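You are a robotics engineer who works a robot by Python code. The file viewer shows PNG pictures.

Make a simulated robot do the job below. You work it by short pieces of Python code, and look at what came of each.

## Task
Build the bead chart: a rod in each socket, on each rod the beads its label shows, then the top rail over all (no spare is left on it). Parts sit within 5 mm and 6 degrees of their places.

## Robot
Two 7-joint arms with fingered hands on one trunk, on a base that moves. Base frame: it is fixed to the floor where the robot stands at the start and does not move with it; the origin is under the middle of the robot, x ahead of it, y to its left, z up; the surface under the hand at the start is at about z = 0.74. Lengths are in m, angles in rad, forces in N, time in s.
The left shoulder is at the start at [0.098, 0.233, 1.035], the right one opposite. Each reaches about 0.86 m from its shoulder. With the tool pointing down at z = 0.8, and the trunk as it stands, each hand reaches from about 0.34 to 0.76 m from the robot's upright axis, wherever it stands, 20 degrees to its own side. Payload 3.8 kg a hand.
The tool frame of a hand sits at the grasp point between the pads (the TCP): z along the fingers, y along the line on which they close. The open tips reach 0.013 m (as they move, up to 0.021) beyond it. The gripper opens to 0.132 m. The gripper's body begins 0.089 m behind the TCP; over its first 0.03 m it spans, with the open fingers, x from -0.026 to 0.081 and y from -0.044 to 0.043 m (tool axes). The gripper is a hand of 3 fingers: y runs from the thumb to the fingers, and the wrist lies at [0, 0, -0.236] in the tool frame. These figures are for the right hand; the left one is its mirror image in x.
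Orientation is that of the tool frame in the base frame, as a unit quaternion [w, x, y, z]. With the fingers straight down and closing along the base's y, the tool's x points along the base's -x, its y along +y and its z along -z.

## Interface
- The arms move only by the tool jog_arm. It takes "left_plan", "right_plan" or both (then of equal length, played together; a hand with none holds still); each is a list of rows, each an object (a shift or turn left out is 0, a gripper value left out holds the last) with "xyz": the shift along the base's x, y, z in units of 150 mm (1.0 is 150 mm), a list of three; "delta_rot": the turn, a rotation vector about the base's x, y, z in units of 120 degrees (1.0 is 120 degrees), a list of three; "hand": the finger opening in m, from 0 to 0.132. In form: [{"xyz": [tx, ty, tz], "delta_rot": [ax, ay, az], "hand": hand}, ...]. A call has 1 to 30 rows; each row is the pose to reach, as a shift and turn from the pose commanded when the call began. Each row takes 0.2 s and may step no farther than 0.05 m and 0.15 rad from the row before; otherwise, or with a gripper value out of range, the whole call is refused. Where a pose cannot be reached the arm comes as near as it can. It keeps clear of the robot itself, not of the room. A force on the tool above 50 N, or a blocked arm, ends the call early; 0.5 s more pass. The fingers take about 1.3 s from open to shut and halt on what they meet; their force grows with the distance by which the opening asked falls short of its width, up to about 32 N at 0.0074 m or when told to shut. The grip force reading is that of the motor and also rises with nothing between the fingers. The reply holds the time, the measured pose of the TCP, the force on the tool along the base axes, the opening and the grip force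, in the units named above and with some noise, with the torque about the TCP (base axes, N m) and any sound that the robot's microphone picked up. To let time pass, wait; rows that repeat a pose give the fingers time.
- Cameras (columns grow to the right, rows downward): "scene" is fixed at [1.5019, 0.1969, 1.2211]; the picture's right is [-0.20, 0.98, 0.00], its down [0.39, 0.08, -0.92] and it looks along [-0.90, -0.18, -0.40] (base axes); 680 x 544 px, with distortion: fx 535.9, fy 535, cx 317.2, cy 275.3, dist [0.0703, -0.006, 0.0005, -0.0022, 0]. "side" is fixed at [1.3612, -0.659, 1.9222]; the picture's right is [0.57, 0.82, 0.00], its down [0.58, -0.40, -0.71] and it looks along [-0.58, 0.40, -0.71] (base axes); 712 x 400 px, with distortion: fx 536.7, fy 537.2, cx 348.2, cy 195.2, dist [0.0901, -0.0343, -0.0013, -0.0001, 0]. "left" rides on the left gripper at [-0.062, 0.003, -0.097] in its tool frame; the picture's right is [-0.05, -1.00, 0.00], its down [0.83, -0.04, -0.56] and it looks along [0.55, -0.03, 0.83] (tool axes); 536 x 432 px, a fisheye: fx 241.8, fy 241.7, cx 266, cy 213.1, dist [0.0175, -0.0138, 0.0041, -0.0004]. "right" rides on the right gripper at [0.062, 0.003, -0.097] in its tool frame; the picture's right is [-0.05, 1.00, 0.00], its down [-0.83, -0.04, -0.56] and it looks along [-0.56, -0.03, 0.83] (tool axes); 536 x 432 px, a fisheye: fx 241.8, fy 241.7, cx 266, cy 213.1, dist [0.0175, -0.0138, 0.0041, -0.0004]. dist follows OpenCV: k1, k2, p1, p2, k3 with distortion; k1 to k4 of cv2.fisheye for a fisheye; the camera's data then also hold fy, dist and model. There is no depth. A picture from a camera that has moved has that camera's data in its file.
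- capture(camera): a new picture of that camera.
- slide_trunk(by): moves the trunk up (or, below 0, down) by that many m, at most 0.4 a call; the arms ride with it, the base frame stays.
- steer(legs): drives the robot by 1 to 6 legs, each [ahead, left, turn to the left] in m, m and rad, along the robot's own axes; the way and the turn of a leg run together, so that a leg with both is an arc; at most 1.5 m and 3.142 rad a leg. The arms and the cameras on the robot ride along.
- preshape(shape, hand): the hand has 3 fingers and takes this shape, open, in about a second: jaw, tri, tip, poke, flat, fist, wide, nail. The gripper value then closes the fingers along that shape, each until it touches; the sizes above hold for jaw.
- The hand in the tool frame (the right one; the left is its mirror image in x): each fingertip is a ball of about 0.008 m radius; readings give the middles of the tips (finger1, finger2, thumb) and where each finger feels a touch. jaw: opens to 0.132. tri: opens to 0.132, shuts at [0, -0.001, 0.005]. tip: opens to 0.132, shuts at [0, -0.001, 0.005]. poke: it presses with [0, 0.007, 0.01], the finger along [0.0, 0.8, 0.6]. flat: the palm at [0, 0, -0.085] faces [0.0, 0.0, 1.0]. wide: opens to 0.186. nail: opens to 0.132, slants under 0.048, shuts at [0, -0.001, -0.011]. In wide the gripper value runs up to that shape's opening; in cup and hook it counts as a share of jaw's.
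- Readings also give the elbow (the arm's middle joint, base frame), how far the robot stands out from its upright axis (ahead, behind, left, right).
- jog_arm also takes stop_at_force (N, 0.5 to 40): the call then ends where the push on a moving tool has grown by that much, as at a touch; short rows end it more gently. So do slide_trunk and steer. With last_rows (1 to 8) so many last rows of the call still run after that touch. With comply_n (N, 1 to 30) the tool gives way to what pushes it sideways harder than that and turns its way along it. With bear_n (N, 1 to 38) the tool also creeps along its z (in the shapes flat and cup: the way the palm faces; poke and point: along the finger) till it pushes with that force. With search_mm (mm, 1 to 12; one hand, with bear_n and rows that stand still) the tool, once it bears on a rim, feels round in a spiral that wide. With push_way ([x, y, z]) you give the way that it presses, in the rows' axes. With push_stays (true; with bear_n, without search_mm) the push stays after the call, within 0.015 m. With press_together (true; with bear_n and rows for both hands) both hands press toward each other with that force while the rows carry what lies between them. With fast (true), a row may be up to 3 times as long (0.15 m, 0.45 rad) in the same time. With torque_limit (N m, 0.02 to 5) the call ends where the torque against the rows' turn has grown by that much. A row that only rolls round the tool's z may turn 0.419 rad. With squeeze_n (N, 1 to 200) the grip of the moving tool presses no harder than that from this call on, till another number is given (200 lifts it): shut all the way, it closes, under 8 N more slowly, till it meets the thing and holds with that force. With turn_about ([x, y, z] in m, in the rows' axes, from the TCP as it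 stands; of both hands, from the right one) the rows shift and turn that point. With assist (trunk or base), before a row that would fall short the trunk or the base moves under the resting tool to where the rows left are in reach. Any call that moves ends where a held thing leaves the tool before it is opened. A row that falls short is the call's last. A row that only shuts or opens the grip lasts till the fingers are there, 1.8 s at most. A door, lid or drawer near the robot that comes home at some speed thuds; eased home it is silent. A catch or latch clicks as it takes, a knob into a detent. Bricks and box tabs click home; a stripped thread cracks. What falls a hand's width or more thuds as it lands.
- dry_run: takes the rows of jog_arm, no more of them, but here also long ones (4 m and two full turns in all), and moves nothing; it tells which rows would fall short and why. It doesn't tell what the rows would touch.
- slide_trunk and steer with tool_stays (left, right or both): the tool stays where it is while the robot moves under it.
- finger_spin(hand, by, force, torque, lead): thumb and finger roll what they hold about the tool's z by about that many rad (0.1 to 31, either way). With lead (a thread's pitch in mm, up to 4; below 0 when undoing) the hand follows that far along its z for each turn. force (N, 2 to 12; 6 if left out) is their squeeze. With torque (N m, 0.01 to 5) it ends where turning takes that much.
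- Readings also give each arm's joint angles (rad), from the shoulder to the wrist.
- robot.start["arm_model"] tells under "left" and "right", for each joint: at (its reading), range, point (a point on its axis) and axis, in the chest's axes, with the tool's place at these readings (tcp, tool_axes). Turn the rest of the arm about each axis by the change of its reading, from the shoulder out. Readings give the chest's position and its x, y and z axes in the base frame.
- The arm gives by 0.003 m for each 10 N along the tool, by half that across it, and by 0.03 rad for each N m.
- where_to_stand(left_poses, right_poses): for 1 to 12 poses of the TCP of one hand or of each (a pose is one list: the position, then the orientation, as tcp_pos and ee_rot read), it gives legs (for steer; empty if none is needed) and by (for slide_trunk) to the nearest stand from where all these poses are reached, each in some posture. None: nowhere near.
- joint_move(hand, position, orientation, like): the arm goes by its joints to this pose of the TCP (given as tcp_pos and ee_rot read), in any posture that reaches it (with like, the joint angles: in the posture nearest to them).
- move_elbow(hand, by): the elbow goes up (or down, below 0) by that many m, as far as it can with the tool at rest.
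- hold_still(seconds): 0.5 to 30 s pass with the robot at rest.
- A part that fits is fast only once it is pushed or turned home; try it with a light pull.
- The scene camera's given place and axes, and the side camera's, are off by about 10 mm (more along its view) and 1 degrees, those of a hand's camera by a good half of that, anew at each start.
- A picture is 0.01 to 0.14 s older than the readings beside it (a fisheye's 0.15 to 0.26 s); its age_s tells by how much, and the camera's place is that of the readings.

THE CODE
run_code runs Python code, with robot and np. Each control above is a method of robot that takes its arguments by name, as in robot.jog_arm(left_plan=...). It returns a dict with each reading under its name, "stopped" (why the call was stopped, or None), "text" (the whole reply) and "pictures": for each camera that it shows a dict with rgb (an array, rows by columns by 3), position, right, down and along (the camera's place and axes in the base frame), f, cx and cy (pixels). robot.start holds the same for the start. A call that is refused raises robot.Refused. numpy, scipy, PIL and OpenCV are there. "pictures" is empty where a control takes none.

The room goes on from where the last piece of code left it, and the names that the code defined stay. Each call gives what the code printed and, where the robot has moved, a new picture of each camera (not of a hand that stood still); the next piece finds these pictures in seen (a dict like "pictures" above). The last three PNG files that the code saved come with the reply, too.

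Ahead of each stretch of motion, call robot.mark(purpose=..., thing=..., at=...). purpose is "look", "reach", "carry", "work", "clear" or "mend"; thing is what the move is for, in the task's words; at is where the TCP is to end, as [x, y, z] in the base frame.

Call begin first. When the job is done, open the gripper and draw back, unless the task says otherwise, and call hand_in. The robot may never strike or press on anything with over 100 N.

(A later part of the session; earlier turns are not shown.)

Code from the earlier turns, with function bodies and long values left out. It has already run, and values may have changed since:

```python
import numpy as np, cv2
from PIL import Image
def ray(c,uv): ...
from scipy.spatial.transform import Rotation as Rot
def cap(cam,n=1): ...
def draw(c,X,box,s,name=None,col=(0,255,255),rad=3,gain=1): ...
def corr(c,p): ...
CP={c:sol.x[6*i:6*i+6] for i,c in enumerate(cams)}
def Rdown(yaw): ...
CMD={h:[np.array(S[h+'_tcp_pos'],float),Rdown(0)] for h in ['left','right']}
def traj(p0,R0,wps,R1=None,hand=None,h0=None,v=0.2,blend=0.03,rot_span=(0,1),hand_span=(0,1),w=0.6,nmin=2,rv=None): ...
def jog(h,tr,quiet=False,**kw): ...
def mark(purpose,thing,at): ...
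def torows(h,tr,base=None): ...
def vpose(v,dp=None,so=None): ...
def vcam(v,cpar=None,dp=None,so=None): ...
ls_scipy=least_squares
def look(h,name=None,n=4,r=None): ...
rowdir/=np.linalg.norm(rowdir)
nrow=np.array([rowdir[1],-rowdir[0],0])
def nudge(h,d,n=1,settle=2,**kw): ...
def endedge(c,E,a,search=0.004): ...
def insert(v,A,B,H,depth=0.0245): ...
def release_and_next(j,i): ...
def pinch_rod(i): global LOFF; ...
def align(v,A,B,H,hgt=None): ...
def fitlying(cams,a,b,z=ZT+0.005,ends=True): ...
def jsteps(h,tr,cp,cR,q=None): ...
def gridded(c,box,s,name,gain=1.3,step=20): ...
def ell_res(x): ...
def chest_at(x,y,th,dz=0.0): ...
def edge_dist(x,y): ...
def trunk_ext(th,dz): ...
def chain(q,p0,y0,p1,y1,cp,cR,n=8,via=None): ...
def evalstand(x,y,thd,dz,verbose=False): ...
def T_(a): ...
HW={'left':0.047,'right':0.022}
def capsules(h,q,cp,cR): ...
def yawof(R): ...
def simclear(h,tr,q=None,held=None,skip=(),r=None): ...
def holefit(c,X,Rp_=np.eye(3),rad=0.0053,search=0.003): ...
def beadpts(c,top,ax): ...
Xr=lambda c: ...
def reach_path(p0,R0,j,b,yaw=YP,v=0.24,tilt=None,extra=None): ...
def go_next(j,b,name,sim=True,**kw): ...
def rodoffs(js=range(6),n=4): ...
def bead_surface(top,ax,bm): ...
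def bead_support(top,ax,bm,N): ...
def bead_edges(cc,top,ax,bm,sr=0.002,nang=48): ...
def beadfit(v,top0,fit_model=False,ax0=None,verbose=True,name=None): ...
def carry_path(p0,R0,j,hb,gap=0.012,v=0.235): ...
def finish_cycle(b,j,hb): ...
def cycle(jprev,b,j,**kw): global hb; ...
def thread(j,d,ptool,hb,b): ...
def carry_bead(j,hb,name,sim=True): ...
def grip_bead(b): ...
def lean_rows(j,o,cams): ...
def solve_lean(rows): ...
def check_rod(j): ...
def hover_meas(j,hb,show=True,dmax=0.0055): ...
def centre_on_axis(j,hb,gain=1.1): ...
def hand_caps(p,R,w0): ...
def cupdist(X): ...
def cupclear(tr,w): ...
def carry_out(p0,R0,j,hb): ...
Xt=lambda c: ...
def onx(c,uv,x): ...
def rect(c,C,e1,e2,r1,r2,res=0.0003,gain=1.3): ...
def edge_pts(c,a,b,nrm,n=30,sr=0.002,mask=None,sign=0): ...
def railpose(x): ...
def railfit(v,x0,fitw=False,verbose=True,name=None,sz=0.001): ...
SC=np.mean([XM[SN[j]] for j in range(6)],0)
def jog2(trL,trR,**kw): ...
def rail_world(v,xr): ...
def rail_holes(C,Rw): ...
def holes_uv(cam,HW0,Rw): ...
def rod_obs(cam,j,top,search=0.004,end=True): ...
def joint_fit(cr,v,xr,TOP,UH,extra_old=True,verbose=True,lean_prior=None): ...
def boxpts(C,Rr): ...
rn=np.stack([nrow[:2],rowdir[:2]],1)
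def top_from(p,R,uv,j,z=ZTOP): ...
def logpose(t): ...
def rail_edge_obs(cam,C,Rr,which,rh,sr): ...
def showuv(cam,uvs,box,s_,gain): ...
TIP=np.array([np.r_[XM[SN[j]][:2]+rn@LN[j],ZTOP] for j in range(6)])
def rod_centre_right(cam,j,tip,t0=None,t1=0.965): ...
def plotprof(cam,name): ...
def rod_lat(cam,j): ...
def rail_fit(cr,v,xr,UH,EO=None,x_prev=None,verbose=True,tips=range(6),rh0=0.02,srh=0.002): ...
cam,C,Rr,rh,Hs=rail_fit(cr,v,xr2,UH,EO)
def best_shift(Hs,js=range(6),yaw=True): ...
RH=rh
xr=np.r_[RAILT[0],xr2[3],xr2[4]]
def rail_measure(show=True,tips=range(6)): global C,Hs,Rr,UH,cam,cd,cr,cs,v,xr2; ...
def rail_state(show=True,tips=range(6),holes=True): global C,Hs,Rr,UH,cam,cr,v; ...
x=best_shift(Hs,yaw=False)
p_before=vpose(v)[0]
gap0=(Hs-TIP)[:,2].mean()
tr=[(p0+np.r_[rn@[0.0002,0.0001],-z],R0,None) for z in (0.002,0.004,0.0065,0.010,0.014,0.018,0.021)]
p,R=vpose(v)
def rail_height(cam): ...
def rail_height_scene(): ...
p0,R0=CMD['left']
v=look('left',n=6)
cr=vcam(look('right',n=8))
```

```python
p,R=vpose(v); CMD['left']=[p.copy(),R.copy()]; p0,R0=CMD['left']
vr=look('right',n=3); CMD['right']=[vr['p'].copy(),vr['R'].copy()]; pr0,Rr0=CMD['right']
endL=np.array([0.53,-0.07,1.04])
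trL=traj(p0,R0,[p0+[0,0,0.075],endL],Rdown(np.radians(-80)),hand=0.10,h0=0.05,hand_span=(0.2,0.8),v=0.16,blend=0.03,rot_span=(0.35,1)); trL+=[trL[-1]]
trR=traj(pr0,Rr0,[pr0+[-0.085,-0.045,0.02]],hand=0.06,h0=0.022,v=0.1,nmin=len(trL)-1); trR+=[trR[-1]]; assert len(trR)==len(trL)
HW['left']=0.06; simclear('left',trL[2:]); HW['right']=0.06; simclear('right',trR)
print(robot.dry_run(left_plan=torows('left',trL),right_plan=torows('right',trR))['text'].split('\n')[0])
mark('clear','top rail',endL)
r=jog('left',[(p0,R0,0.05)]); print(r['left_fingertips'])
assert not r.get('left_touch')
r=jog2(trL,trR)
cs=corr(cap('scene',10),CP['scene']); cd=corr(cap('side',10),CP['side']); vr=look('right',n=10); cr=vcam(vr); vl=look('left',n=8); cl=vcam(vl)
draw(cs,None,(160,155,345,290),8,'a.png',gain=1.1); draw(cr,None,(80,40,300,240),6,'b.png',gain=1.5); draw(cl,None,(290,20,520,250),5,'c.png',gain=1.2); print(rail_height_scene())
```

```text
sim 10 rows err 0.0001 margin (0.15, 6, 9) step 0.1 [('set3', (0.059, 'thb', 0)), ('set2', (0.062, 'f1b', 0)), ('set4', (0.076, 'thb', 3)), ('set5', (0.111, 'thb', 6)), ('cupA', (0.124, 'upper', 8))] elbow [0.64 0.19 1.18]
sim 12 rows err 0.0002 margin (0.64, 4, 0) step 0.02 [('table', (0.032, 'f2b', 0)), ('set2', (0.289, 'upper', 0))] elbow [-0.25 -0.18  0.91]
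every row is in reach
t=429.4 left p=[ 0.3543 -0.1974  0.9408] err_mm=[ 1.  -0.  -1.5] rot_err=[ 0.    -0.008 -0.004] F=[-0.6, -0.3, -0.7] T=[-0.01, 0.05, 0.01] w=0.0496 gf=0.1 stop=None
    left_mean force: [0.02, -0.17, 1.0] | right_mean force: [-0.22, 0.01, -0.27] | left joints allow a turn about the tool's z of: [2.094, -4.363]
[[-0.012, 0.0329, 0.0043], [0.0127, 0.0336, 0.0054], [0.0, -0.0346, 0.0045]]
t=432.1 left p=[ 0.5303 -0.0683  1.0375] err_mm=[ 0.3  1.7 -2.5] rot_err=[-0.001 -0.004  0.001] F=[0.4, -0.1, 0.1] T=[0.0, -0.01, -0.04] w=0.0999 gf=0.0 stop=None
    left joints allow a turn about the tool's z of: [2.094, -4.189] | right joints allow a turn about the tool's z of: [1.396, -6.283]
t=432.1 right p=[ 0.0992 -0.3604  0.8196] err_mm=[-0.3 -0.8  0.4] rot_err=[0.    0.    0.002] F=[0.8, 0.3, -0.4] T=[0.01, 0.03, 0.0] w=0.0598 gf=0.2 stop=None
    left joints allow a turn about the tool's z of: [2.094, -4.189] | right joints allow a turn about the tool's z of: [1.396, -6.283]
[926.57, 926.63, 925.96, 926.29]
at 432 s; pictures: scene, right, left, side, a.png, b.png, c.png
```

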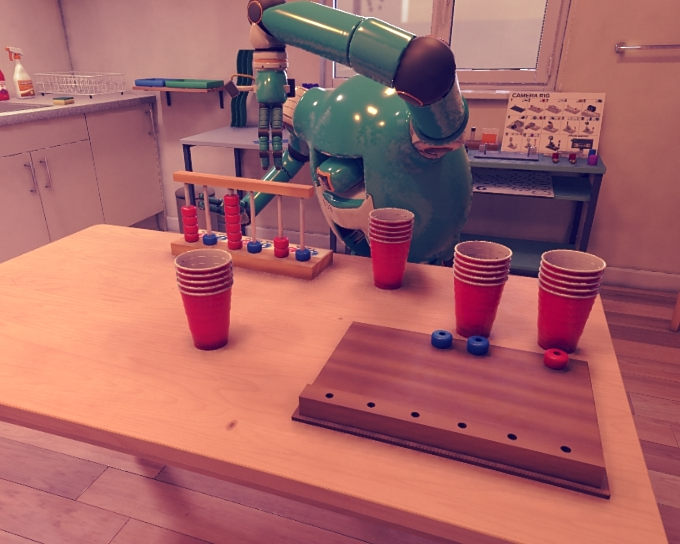

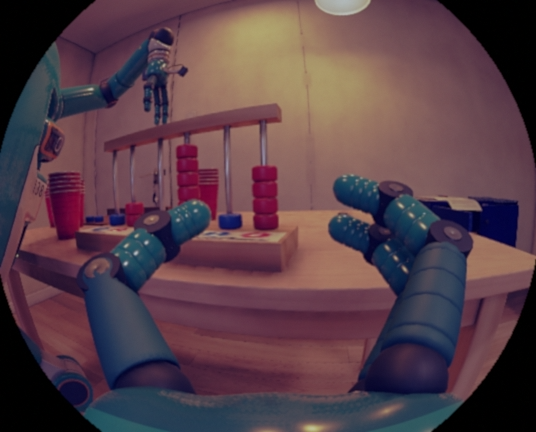

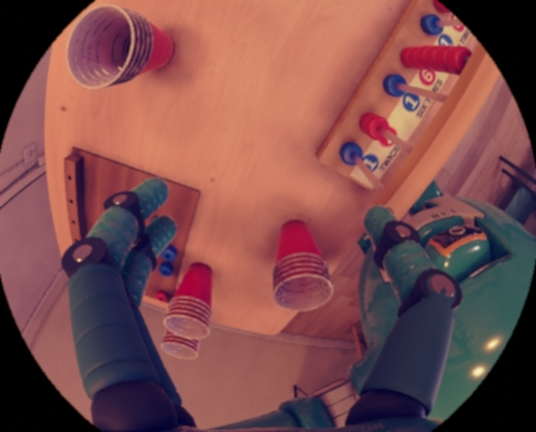

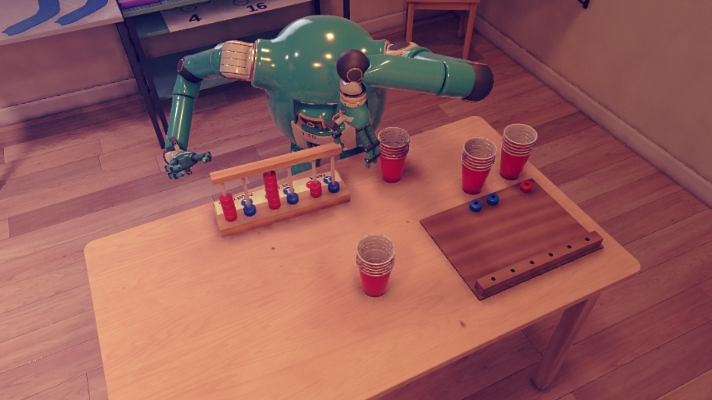

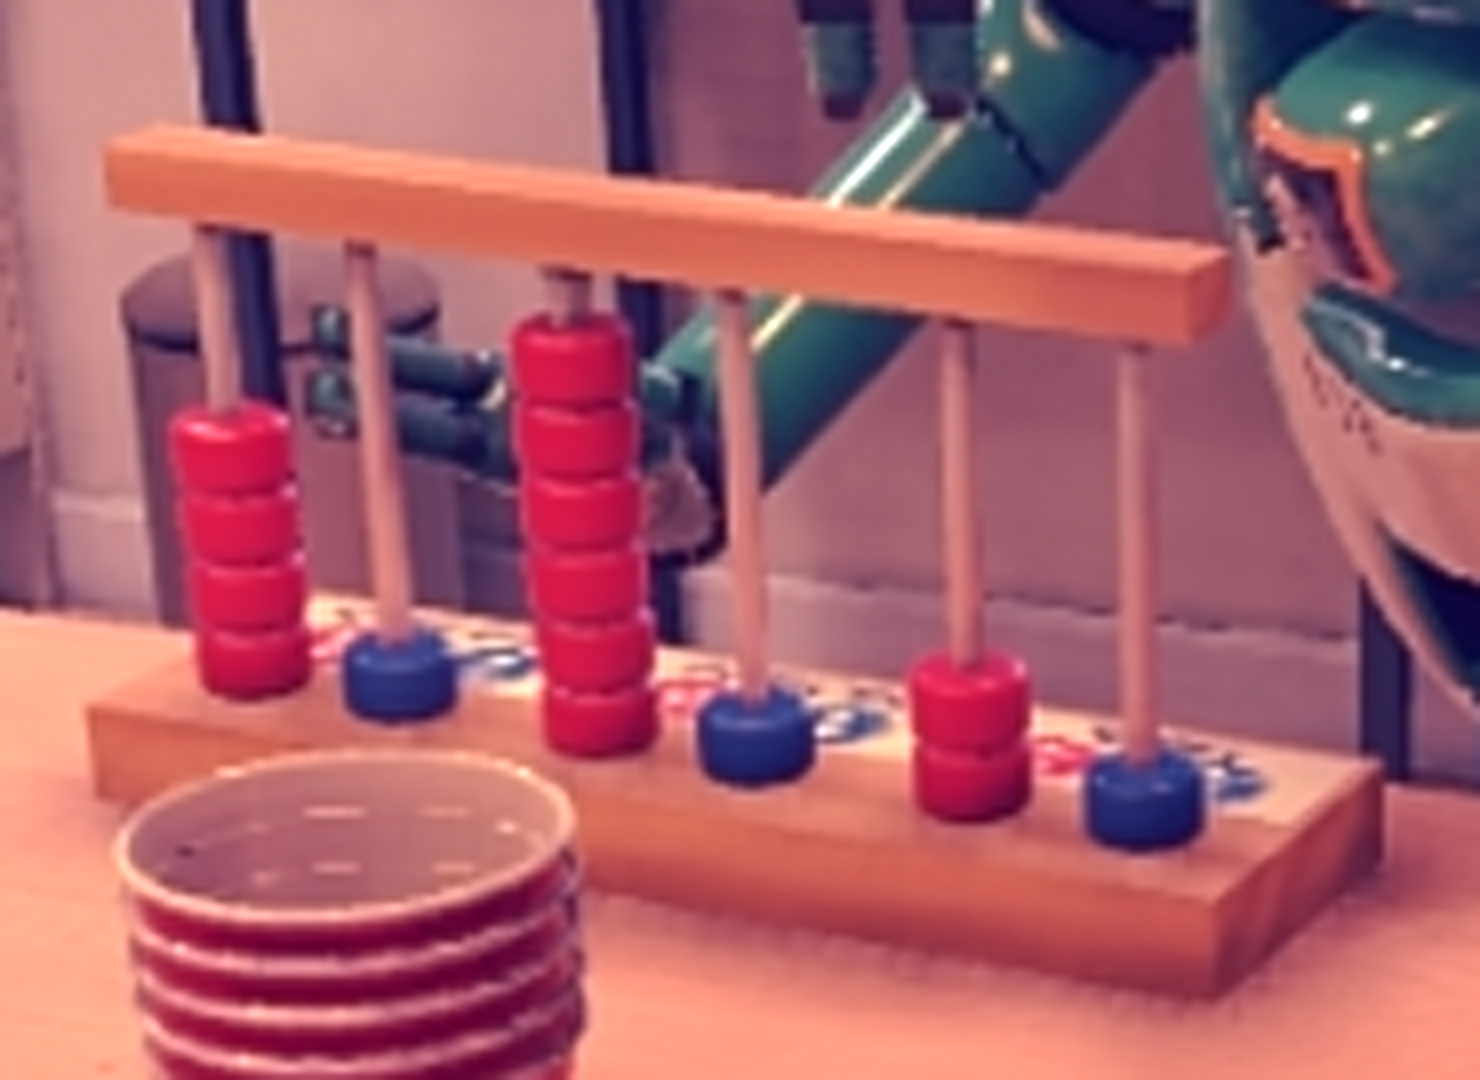

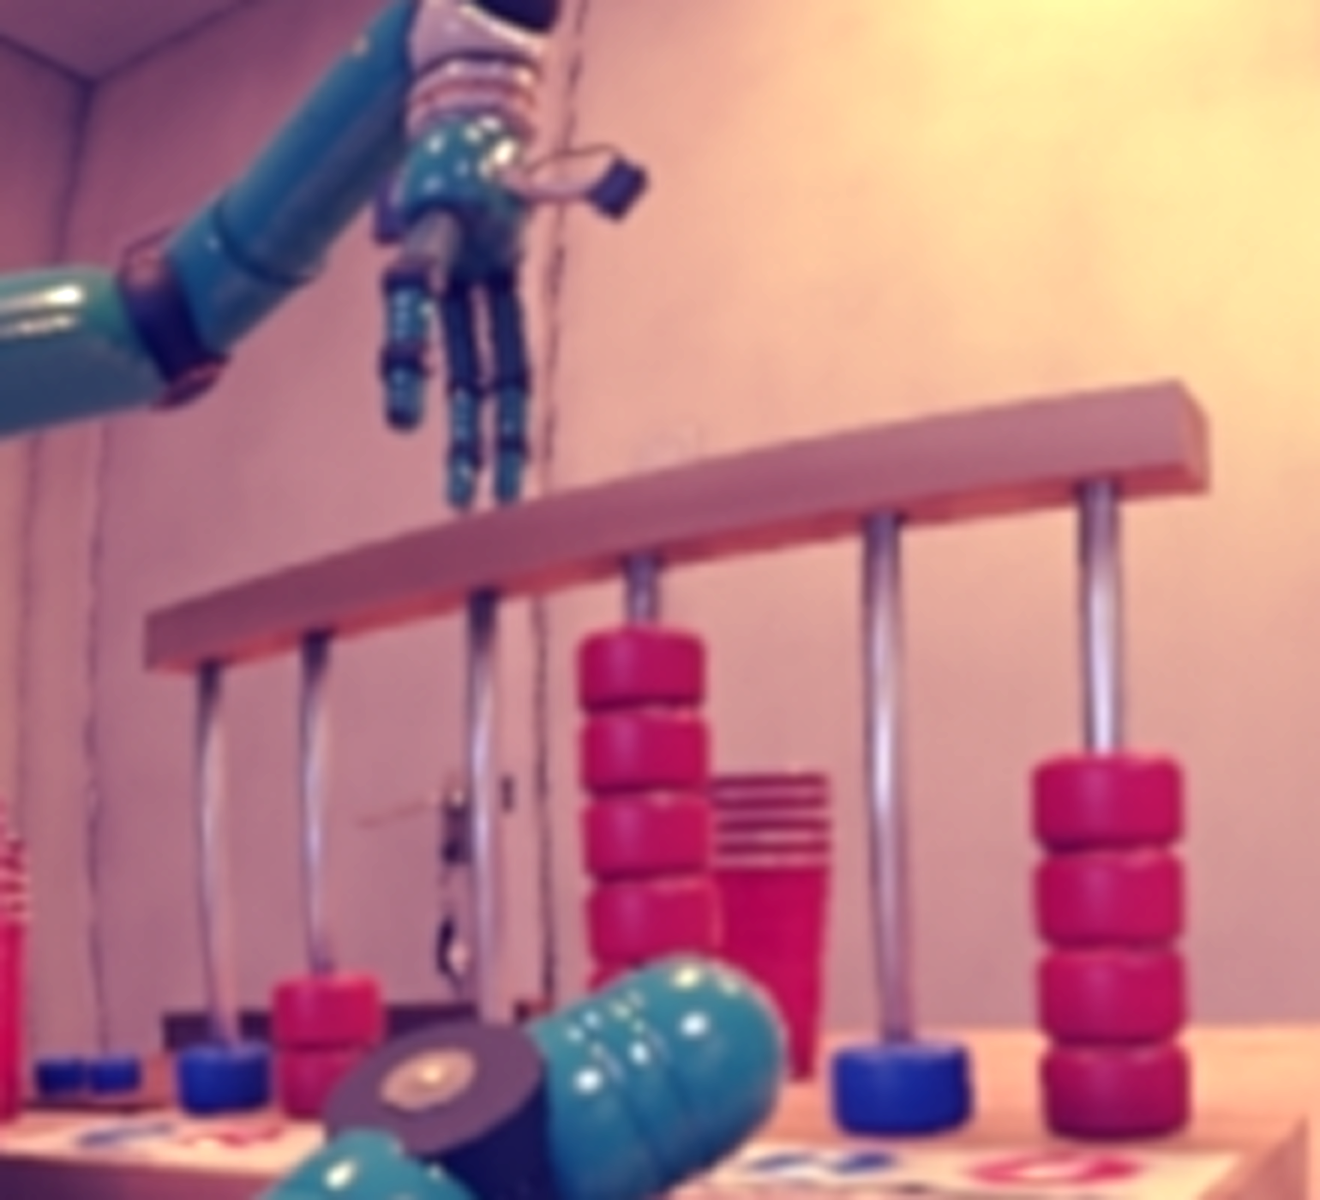

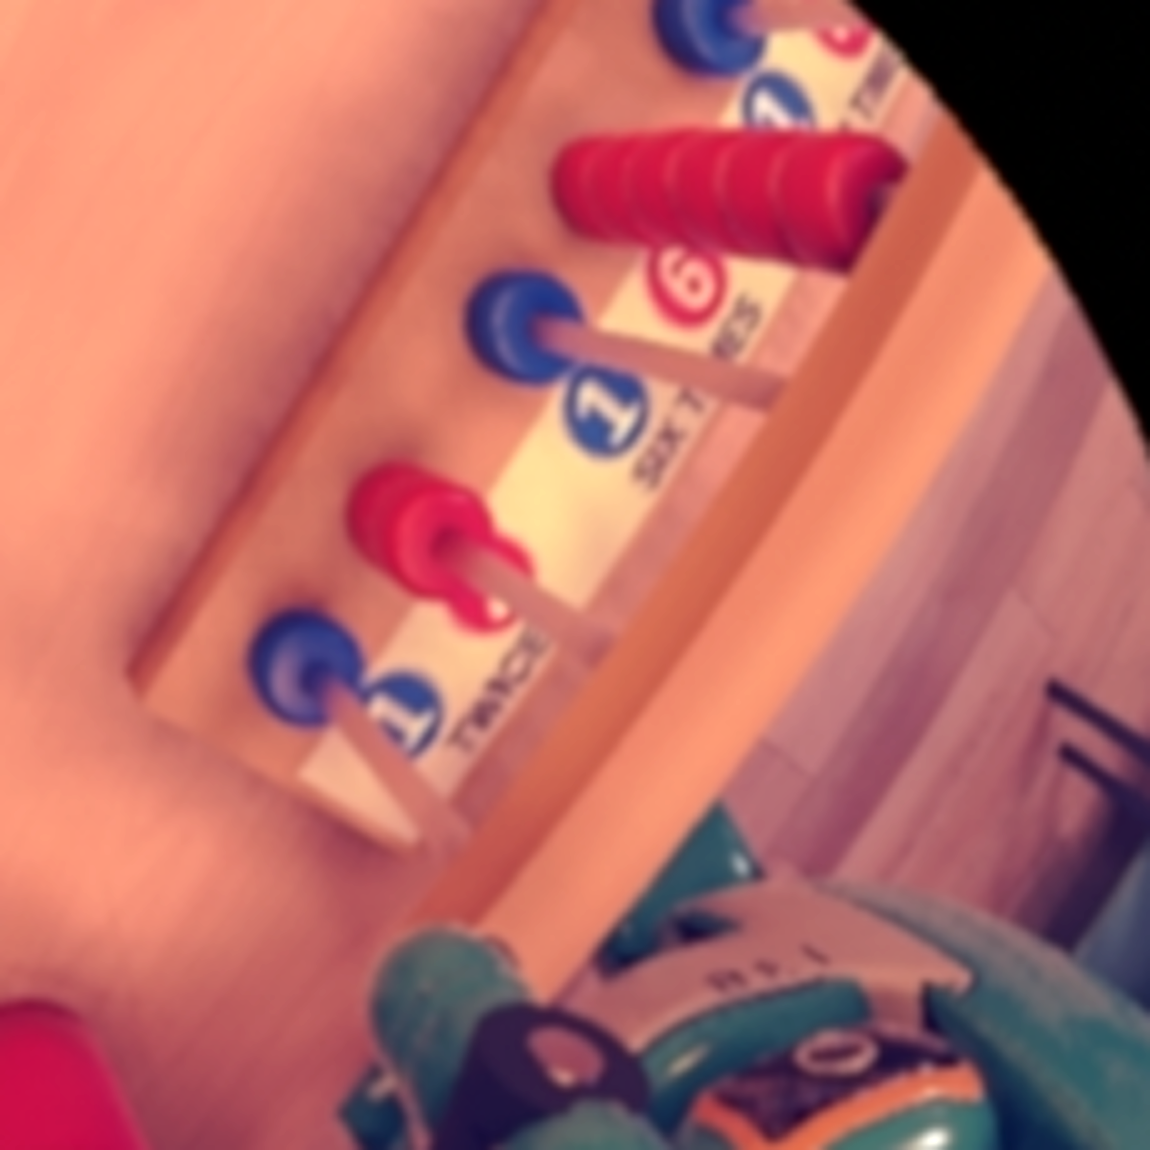

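```python
C0=np.r_[SC[:2],0.9461]; Rw0=np.stack([rowdir,nrow,[0,0,-1.]],1)
EF={'left':(cl,rail_edge_obs(cl,C0,Rw0,[(-1,0,[(0.0,0.16)]),(1,0,[(0.0,0.14)]),(1,1,[(0.0,0.15)])],RH,0.004)),
    'scene':(cs,rail_edge_obs(cs,C0,Rw0,[(-1,0,[(-0.17,0.17)]),(1,0,[(-0.17,0.17)]),(1,1,[(-0.17,0.17)])],RH,0.002)),
    'side':(cd,rail_edge_obs(cd,C0,Rw0,[(-1,0,[(-0.17,0.17)]),(1,0,[(-0.17,0.17)])],RH,0.003)),
    'right':(cr,rail_edge_obs(cr,C0,Rw0,[(-1,0,[(-0.17,0.17)]),(1,1,[(-0.17,0.17)])],RH,0.003))}
ends=[]
for cm,sy in ((cs,1),(cr,-1)):
    for sg in (-1,1):
        a=C0+Rw0@np.array([sg*0.18,sy*0.014,0.004]); E=edge_pts(cm,a,a-[0,0,0.012],rowdir,n=5,sr=0.005)
        if len(E): ends.append(round(float(np.median((E-a)@rowdir))*1000,1))
def f(x):
    Rr=Rot.from_rotvec(x[2]*nrow+x[3]*np.array([0,0,1.])+x[4]*rowdir).as_matrix()@Rw0; C=C0+x[0]*nrow+[0,0,x[1]]; r=[[x[4]/0.02]]
    for nm,(cm,E) in EF.items():
        for sy,z,uv in E:
            a=C+Rr@np.array([0,sy*0.014,z*RH]); n=np.cross(Rr[:,0],a-cm['position']); n/=np.linalg.norm(n); r.append(ray(cm,uv)@n*cm['f']/0.4)
    return np.concatenate(r)
s=ls_scipy(f,np.zeros(5),loss='soft_l1',x_scale=[.001,.001,.01,.01,.01])
print('rail across',round(s.x[0]*1000,1),'mm, height',round(C0[2]+s.x[1],4),'pitch,yaw,roll deg',np.round(np.degrees(s.x[2:]),2),'ends along row (mm)',ends)
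st=robot.start['pictures']['scene']['rgb'].astype(float); now=cs['rgb'].astype(float)
df=np.abs(now-st).max(2); Image.fromarray(np.clip(df[190:510,160:630]*4,0,255).astype(np.uint8)).resize((1410,960)).save('a.png')
```

```text
rail across 1.0 mm, height 0.947 pitch,yaw,roll deg [-0.04 -0.18  0.41] ends along row (mm) [0.3, -0.9, -3.7, -3.0]
at 432 s; pictures: a.png
```

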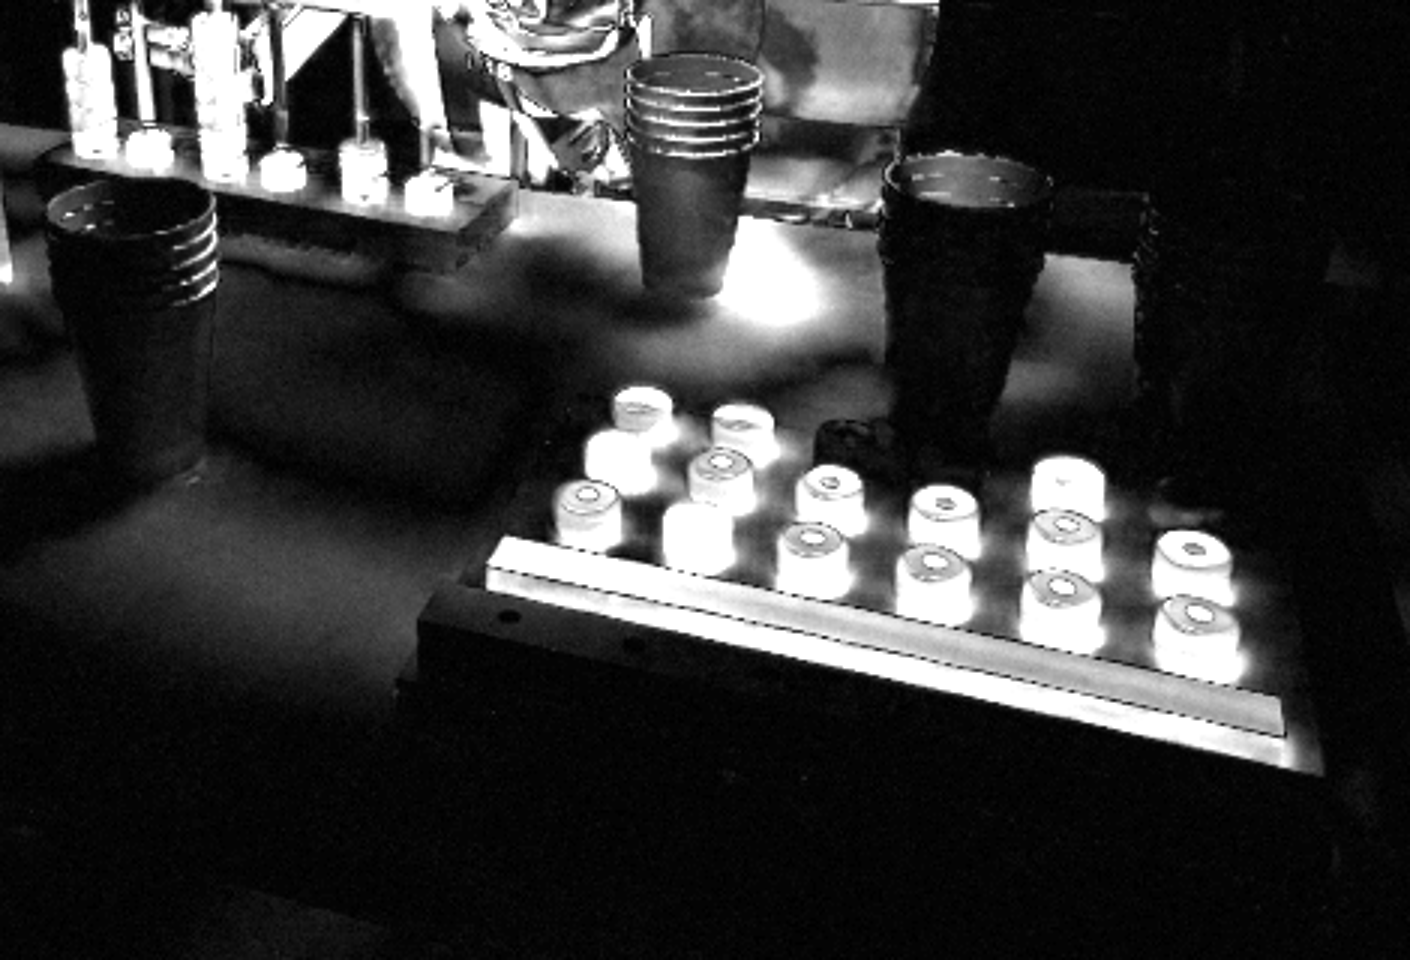

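Request:
hand_in()

```text
Handed in.
```

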